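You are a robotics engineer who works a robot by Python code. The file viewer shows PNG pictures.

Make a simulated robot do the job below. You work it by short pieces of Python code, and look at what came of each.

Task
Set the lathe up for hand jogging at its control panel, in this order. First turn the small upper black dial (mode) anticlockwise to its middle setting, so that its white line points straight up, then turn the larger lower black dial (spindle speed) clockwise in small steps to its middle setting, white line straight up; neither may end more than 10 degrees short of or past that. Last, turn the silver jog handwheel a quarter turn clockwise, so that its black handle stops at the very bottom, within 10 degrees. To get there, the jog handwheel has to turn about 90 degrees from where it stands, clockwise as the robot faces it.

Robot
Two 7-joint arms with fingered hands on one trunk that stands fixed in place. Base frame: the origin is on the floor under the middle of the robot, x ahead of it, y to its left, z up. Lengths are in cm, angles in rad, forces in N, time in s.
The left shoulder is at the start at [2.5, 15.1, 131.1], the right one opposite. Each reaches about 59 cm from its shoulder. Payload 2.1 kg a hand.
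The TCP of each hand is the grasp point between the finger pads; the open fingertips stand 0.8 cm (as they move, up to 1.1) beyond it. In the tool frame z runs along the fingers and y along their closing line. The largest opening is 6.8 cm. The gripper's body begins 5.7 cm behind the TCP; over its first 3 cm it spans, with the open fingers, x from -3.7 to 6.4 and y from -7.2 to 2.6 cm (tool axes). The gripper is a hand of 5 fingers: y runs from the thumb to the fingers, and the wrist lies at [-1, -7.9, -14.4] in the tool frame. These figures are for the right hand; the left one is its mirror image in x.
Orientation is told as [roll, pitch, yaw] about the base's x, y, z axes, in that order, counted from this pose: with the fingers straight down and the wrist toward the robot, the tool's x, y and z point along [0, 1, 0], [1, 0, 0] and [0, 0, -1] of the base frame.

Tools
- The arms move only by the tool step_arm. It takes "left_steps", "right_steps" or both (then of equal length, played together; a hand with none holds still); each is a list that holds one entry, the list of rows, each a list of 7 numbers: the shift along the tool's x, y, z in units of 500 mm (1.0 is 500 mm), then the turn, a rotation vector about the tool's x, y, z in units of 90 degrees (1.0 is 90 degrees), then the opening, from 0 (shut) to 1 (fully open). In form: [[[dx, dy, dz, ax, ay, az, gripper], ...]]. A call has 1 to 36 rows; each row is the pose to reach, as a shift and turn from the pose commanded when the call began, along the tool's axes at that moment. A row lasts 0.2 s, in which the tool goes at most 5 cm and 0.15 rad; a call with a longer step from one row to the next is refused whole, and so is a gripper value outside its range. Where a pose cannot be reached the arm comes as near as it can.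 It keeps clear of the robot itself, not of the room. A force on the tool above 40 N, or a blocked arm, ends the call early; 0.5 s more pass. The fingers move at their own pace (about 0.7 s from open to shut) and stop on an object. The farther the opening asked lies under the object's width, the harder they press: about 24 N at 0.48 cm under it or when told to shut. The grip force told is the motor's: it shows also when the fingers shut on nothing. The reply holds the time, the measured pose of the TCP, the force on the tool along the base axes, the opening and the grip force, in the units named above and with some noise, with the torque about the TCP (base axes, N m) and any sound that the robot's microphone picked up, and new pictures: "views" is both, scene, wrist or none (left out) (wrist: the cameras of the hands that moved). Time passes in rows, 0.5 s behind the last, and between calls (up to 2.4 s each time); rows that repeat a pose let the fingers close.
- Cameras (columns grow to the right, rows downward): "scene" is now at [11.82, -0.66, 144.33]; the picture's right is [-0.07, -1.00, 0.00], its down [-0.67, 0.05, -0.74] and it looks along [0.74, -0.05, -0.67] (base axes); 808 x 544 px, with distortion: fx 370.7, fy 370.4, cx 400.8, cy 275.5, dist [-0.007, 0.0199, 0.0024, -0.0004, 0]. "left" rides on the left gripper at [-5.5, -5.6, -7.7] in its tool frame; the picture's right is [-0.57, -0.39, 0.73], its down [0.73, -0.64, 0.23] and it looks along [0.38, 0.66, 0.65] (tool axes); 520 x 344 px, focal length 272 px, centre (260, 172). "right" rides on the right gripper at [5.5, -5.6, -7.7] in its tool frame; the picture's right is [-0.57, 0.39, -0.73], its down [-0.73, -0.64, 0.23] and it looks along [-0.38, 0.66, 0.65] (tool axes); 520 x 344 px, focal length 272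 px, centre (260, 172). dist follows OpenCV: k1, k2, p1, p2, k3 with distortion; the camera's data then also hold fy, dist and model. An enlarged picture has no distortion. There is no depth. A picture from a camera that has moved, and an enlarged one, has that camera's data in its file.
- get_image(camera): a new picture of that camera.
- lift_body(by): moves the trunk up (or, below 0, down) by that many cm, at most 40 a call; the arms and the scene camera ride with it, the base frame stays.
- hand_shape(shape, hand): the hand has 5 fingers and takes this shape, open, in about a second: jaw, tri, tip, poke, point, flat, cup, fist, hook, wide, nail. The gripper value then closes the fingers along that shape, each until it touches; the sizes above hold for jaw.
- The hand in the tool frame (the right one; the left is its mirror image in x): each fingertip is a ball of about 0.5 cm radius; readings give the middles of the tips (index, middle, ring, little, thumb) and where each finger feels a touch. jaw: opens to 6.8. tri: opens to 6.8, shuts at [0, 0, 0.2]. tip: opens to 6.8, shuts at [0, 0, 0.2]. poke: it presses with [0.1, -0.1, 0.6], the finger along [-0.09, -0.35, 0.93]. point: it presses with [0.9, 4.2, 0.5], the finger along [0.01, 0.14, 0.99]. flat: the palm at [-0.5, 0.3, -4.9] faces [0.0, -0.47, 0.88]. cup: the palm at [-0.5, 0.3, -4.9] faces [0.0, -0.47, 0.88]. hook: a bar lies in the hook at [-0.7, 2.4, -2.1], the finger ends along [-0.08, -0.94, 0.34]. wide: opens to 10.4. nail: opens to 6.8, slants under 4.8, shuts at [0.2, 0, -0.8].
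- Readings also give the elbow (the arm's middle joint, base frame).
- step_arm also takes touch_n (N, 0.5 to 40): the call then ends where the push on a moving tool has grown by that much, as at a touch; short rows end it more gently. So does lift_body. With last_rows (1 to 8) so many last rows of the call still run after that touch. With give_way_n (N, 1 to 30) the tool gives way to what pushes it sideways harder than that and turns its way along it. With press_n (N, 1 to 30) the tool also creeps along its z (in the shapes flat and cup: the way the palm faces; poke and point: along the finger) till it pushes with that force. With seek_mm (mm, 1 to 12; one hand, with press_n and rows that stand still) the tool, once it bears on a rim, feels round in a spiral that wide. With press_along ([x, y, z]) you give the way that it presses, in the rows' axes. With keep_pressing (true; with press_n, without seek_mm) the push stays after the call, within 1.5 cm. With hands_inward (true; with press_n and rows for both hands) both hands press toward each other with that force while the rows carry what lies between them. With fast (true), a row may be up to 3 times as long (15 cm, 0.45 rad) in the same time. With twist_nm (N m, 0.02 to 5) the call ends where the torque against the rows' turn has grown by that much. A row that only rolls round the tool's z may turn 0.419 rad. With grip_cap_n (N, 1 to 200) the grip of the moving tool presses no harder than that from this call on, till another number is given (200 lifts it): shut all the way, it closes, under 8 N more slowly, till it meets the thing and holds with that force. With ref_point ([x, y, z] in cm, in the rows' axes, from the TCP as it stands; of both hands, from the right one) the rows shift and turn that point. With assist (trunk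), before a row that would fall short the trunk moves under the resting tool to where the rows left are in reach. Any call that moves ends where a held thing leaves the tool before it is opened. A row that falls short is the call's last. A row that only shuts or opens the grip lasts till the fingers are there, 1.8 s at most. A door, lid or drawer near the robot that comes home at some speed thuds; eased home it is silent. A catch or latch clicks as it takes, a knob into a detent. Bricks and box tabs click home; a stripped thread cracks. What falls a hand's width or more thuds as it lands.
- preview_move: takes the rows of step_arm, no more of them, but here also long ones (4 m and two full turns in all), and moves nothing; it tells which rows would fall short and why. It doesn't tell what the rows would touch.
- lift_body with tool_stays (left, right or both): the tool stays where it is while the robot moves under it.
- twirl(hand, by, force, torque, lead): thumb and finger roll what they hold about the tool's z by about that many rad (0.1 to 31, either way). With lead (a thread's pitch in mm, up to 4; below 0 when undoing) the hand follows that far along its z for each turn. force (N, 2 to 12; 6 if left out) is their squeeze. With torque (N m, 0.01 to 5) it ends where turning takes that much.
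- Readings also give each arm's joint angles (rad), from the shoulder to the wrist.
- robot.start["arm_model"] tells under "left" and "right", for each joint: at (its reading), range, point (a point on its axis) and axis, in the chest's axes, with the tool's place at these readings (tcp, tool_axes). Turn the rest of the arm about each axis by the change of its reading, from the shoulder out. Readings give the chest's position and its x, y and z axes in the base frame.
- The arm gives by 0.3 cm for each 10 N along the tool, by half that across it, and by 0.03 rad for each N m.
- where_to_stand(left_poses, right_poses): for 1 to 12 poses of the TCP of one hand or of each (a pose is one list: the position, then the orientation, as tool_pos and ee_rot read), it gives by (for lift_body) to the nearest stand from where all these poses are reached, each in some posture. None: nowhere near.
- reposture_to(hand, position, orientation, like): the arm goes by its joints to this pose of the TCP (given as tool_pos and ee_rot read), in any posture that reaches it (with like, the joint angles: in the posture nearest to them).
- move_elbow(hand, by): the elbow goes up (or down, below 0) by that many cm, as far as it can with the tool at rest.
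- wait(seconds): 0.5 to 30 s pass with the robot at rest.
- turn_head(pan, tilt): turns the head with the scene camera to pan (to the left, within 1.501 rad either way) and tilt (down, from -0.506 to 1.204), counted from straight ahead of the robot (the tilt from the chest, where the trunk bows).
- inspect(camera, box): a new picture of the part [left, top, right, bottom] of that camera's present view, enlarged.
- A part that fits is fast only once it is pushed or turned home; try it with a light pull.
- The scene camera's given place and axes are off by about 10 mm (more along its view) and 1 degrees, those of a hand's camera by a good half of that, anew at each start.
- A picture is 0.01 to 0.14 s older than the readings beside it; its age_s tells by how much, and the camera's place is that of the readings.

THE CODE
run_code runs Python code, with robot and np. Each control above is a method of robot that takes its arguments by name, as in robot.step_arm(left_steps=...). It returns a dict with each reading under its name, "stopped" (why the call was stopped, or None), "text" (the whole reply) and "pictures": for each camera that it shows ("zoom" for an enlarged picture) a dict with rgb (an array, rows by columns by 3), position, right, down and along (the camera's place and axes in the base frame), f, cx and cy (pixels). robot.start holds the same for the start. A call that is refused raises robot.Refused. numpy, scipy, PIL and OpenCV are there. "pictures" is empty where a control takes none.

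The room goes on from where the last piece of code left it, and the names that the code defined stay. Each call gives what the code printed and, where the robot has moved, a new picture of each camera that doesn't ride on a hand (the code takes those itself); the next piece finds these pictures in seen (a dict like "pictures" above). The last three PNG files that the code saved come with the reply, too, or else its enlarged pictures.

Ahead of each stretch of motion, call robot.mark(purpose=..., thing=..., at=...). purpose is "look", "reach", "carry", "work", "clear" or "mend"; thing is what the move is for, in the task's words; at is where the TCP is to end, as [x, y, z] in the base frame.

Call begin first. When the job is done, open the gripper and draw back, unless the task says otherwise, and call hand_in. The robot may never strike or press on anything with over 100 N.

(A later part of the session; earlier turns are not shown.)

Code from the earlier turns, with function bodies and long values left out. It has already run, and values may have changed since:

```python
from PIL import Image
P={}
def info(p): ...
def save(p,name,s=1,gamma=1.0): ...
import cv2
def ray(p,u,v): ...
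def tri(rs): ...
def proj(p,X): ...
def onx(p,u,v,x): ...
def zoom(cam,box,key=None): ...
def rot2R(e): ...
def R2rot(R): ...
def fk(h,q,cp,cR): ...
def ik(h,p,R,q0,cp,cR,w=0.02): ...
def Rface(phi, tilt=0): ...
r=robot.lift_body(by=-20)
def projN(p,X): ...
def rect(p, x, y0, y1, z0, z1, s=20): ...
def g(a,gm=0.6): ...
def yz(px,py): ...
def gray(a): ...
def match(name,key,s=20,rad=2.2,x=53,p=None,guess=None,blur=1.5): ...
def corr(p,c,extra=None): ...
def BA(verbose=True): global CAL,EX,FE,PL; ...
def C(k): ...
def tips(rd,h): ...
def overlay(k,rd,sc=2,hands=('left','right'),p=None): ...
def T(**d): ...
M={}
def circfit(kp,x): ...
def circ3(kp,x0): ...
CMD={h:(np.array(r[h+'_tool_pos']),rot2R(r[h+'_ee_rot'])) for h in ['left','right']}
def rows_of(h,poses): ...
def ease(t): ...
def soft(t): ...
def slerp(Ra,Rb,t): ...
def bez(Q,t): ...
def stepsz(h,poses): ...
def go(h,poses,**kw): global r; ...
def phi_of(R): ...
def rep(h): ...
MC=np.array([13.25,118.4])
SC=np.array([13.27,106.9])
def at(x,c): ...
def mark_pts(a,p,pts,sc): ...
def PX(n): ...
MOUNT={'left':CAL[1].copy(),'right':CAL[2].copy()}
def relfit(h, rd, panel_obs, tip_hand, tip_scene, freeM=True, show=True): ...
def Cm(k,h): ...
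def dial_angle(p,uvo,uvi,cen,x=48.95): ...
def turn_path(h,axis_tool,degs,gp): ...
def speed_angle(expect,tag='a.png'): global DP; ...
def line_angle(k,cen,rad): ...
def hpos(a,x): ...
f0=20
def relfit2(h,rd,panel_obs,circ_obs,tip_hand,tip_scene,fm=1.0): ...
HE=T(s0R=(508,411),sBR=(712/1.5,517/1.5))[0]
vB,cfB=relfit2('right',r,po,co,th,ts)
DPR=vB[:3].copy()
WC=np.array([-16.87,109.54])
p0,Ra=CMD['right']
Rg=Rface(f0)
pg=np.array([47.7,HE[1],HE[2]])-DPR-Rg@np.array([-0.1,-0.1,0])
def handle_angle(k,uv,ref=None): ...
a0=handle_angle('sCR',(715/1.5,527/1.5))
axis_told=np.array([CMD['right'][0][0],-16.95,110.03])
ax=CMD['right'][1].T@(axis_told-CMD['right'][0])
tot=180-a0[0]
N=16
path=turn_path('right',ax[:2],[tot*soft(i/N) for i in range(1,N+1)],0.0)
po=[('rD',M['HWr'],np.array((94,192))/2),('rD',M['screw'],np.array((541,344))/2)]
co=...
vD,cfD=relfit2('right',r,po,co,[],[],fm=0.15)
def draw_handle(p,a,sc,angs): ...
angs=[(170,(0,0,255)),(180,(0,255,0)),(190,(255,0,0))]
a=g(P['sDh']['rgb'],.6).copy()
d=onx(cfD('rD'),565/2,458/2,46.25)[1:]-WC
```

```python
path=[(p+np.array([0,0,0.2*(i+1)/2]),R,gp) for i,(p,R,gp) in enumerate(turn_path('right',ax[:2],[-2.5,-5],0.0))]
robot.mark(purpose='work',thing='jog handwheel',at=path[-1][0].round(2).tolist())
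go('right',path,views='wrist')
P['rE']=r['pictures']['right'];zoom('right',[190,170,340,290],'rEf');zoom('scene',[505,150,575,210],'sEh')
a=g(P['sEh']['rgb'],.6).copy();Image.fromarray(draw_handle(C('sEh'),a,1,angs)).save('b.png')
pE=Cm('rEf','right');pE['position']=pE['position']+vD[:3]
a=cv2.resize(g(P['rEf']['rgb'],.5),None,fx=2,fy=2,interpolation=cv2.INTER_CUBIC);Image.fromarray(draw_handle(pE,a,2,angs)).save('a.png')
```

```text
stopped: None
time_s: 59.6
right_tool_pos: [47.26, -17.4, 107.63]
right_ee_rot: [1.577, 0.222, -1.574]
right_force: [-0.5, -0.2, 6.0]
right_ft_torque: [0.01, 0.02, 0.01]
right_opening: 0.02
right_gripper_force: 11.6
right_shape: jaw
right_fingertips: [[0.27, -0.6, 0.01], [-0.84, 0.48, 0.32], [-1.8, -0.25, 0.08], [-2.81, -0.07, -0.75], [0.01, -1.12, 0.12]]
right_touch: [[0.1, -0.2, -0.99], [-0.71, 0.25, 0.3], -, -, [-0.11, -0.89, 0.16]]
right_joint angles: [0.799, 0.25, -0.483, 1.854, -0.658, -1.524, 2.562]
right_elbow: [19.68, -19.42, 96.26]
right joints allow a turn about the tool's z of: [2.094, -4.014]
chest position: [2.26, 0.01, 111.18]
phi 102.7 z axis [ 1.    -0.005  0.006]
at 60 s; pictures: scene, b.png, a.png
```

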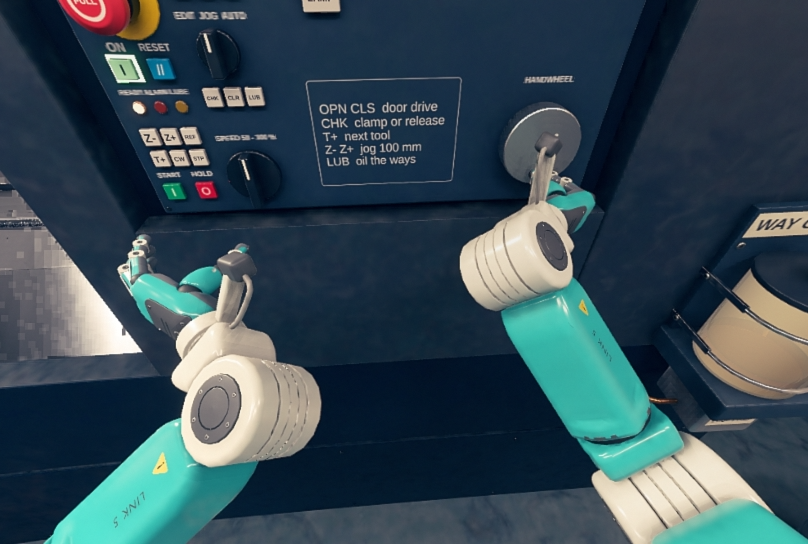

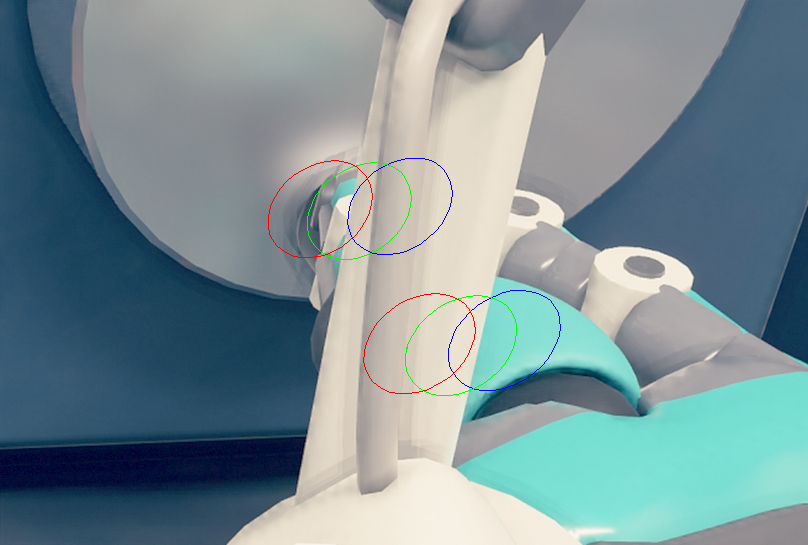

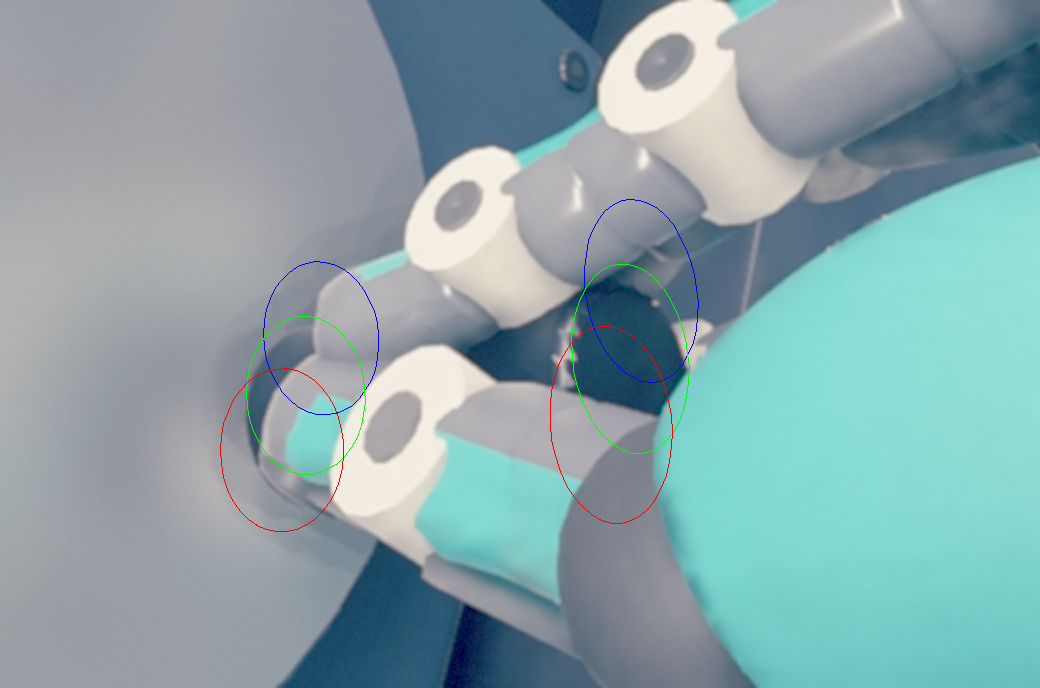

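```python
p0,Ra=CMD['right']
robot.mark(purpose='clear',thing='jog handwheel handle',at=[38.5,-19.5,106.5])
go('right',[(p0+[0,0,0.2],Ra,0.05),(p0+[0,0.1,0.25],Ra,0.25),(p0+[0,0.2,0.25],Ra,0.5)],views='wrist')
P['rF']=r['pictures']['right'];zoom('right',[190,170,340,290],'rFf');zoom('scene',[505,150,575,210],'sFh')
a=g(P['sFh']['rgb'],.6).copy();Image.fromarray(draw_handle(C('sFh'),a,1,angs)).save('b.png')
pE=Cm('rFf','right');pE['position']=pE['position']+vD[:3]
a=cv2.resize(g(P['rFf']['rgb'],.5),None,fx=2,fy=2,interpolation=cv2.INTER_CUBIC);Image.fromarray(draw_handle(pE,a,2,angs)).save('a.png')
```

```text
stopped: None
time_s: 61.9
right_tool_pos: [47.19, -17.24, 107.69]
right_ee_rot: [1.573, 0.223, -1.573]
right_force: [-0.1, -0.1, 0.4]
right_ft_torque: [0.0, 0.0, 0.0]
right_opening: 3.37
right_gripper_force: 0.1
right_shape: jaw
right_fingertips: [[0.35, 2.56, 0.09], [-0.78, 2.11, 0.31], [-1.79, 1.97, 0.02], [-2.94, 2.23, -0.79], [-0.07, -2.27, 0.22]]
right_joint angles: [0.799, 0.243, -0.487, 1.859, -0.663, -1.532, 2.559]
right_elbow: [19.76, -19.37, 96.51]
right joints allow a turn about the tool's z of: [2.094, -4.014]
chest position: [2.39, 0.03, 111.02]
phi 102.8 z axis [ 1.    -0.003  0.002]
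at 63 s; pictures: scene, b.png, a.png
```

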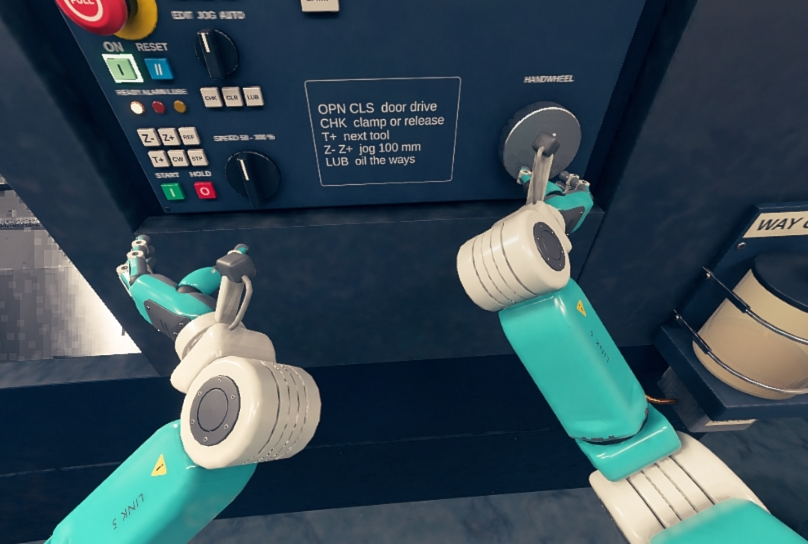

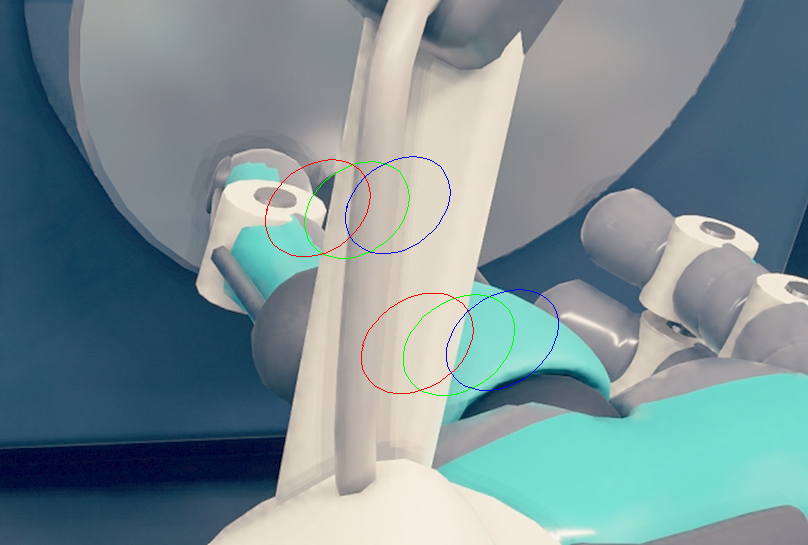

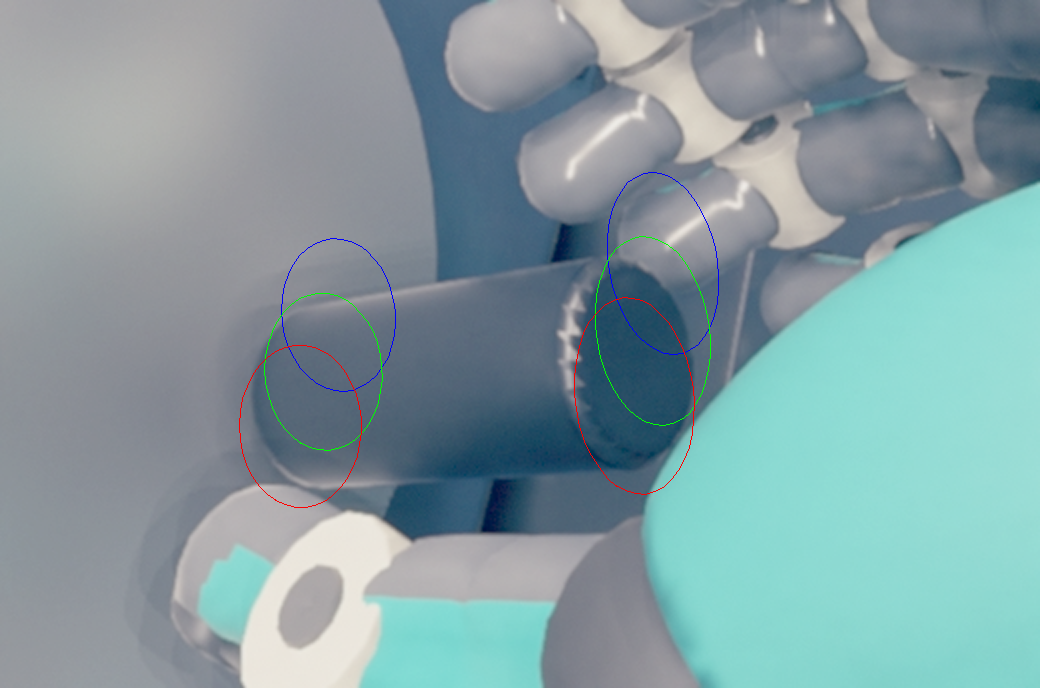

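```python
p0,Ra=CMD['right'];pe=np.array([38.5,-19.5,106.5]);N=8
path=[(bez([p0,p0+[-5.5,0,0],pe],soft(i/N)),Ra,0.5+0.5*ease(i/(N-2))) for i in range(1,N+1)]
go('right',path,views='wrist')
P['rG']=r['pictures']['right']
zoom('scene',[470,60,650,220],'sGR');zoom('scene',[170,5,275,115],'sGm');zoom('scene',[190,125,300,215],'sGs');zoom('scene',[40,0,340,230],'sGL')
Image.fromarray(np.hstack([line_angle('sGm',MC,2.3),line_angle('sGs',SC,3.3)])).save('a.png')
a=cv2.resize(g(P['sGR']['rgb'],.6),None,fx=1.5,fy=1.5,interpolation=cv2.INTER_CUBIC);Image.fromarray(draw_handle(C('sGR'),a,1.5,angs[1:2])).save('b.png')
save(P['sGL'],'c.png',1,.7)
```

```text
stopped: None
time_s: 66.7
right_tool_pos: [38.31, -19.41, 106.52]
right_ee_rot: [1.573, 0.223, -1.573]
right_force: [0.0, -0.5, 0.4]
right_ft_torque: [0.01, 0.03, 0.0]
right_opening: 6.37
right_gripper_force: 0.1
right_shape: jaw
right_fingertips: [[0.4, 3.86, 0.17], [-0.67, 4.03, 0.32], [-1.8, 3.91, -0.04], [-2.97, 3.72, -1.18], [0.02, -3.76, 0.13]]
right_joint angles: [0.497, 0.391, -0.435, 2.384, -0.688, -1.714, 2.461]
right_elbow: [14.25, -22.44, 92.85]
right joints allow a turn about the tool's z of: [1.222, -6.283]
chest position: [2.28, 0.05, 111.13]
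phi 102.8 z axis [ 1.    -0.003  0.002]
sGm elong 36 line angle 0.4 centroid [0.01 0.99]
sGs elong 100 line angle -0.7 centroid [0.01 1.63]
at 68 s; pictures: scene, a.png, b.png, c.png
```

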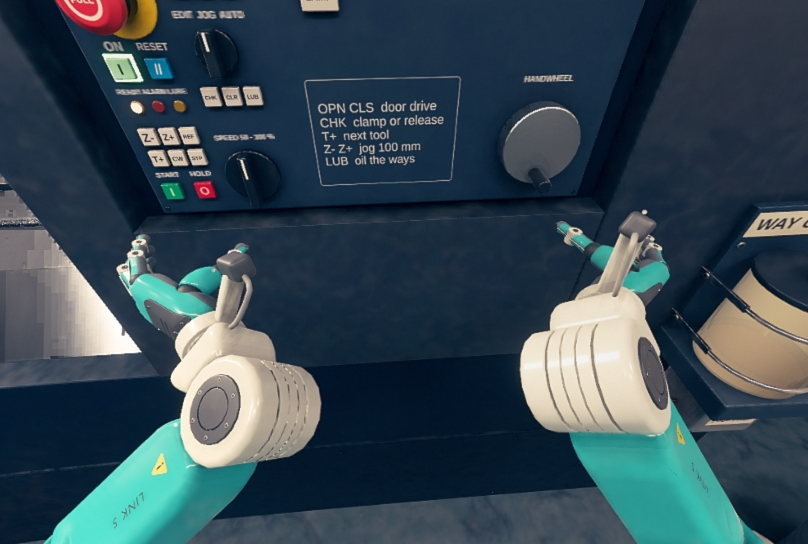

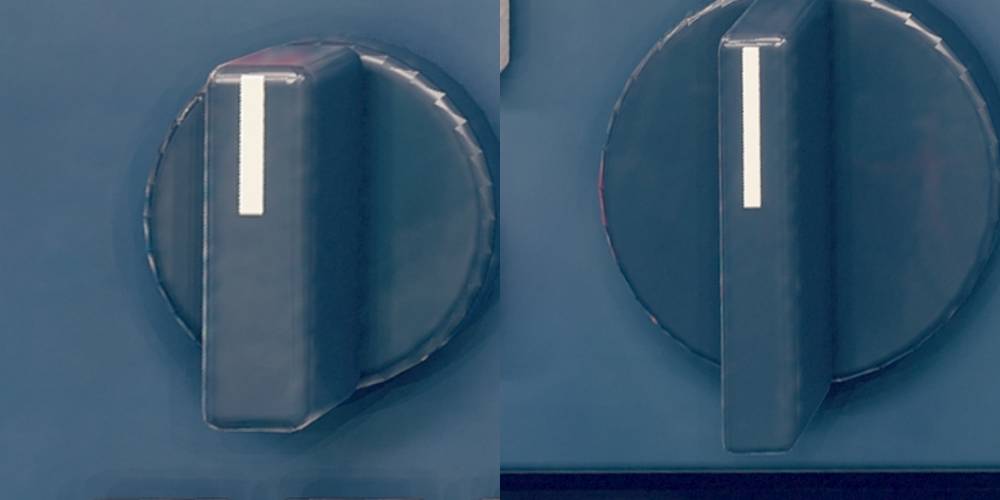

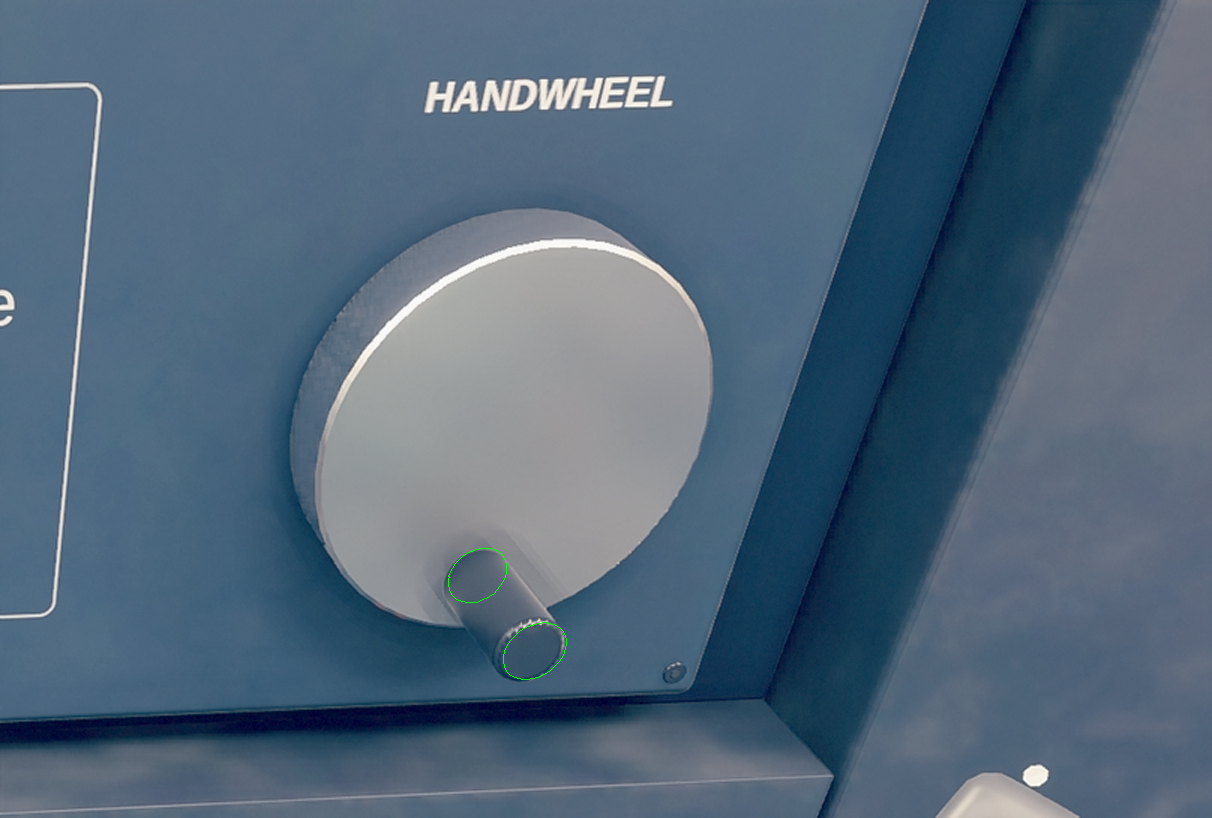

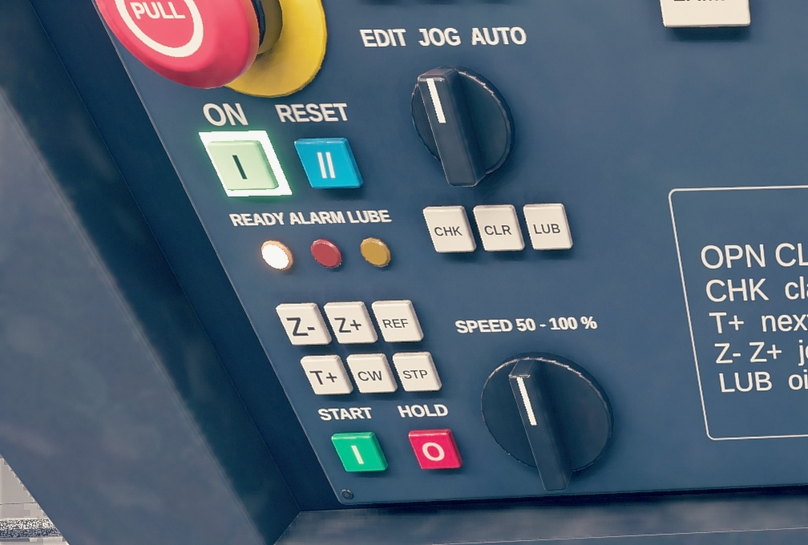

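Request:
hand_in()

```text
Handed in.
```

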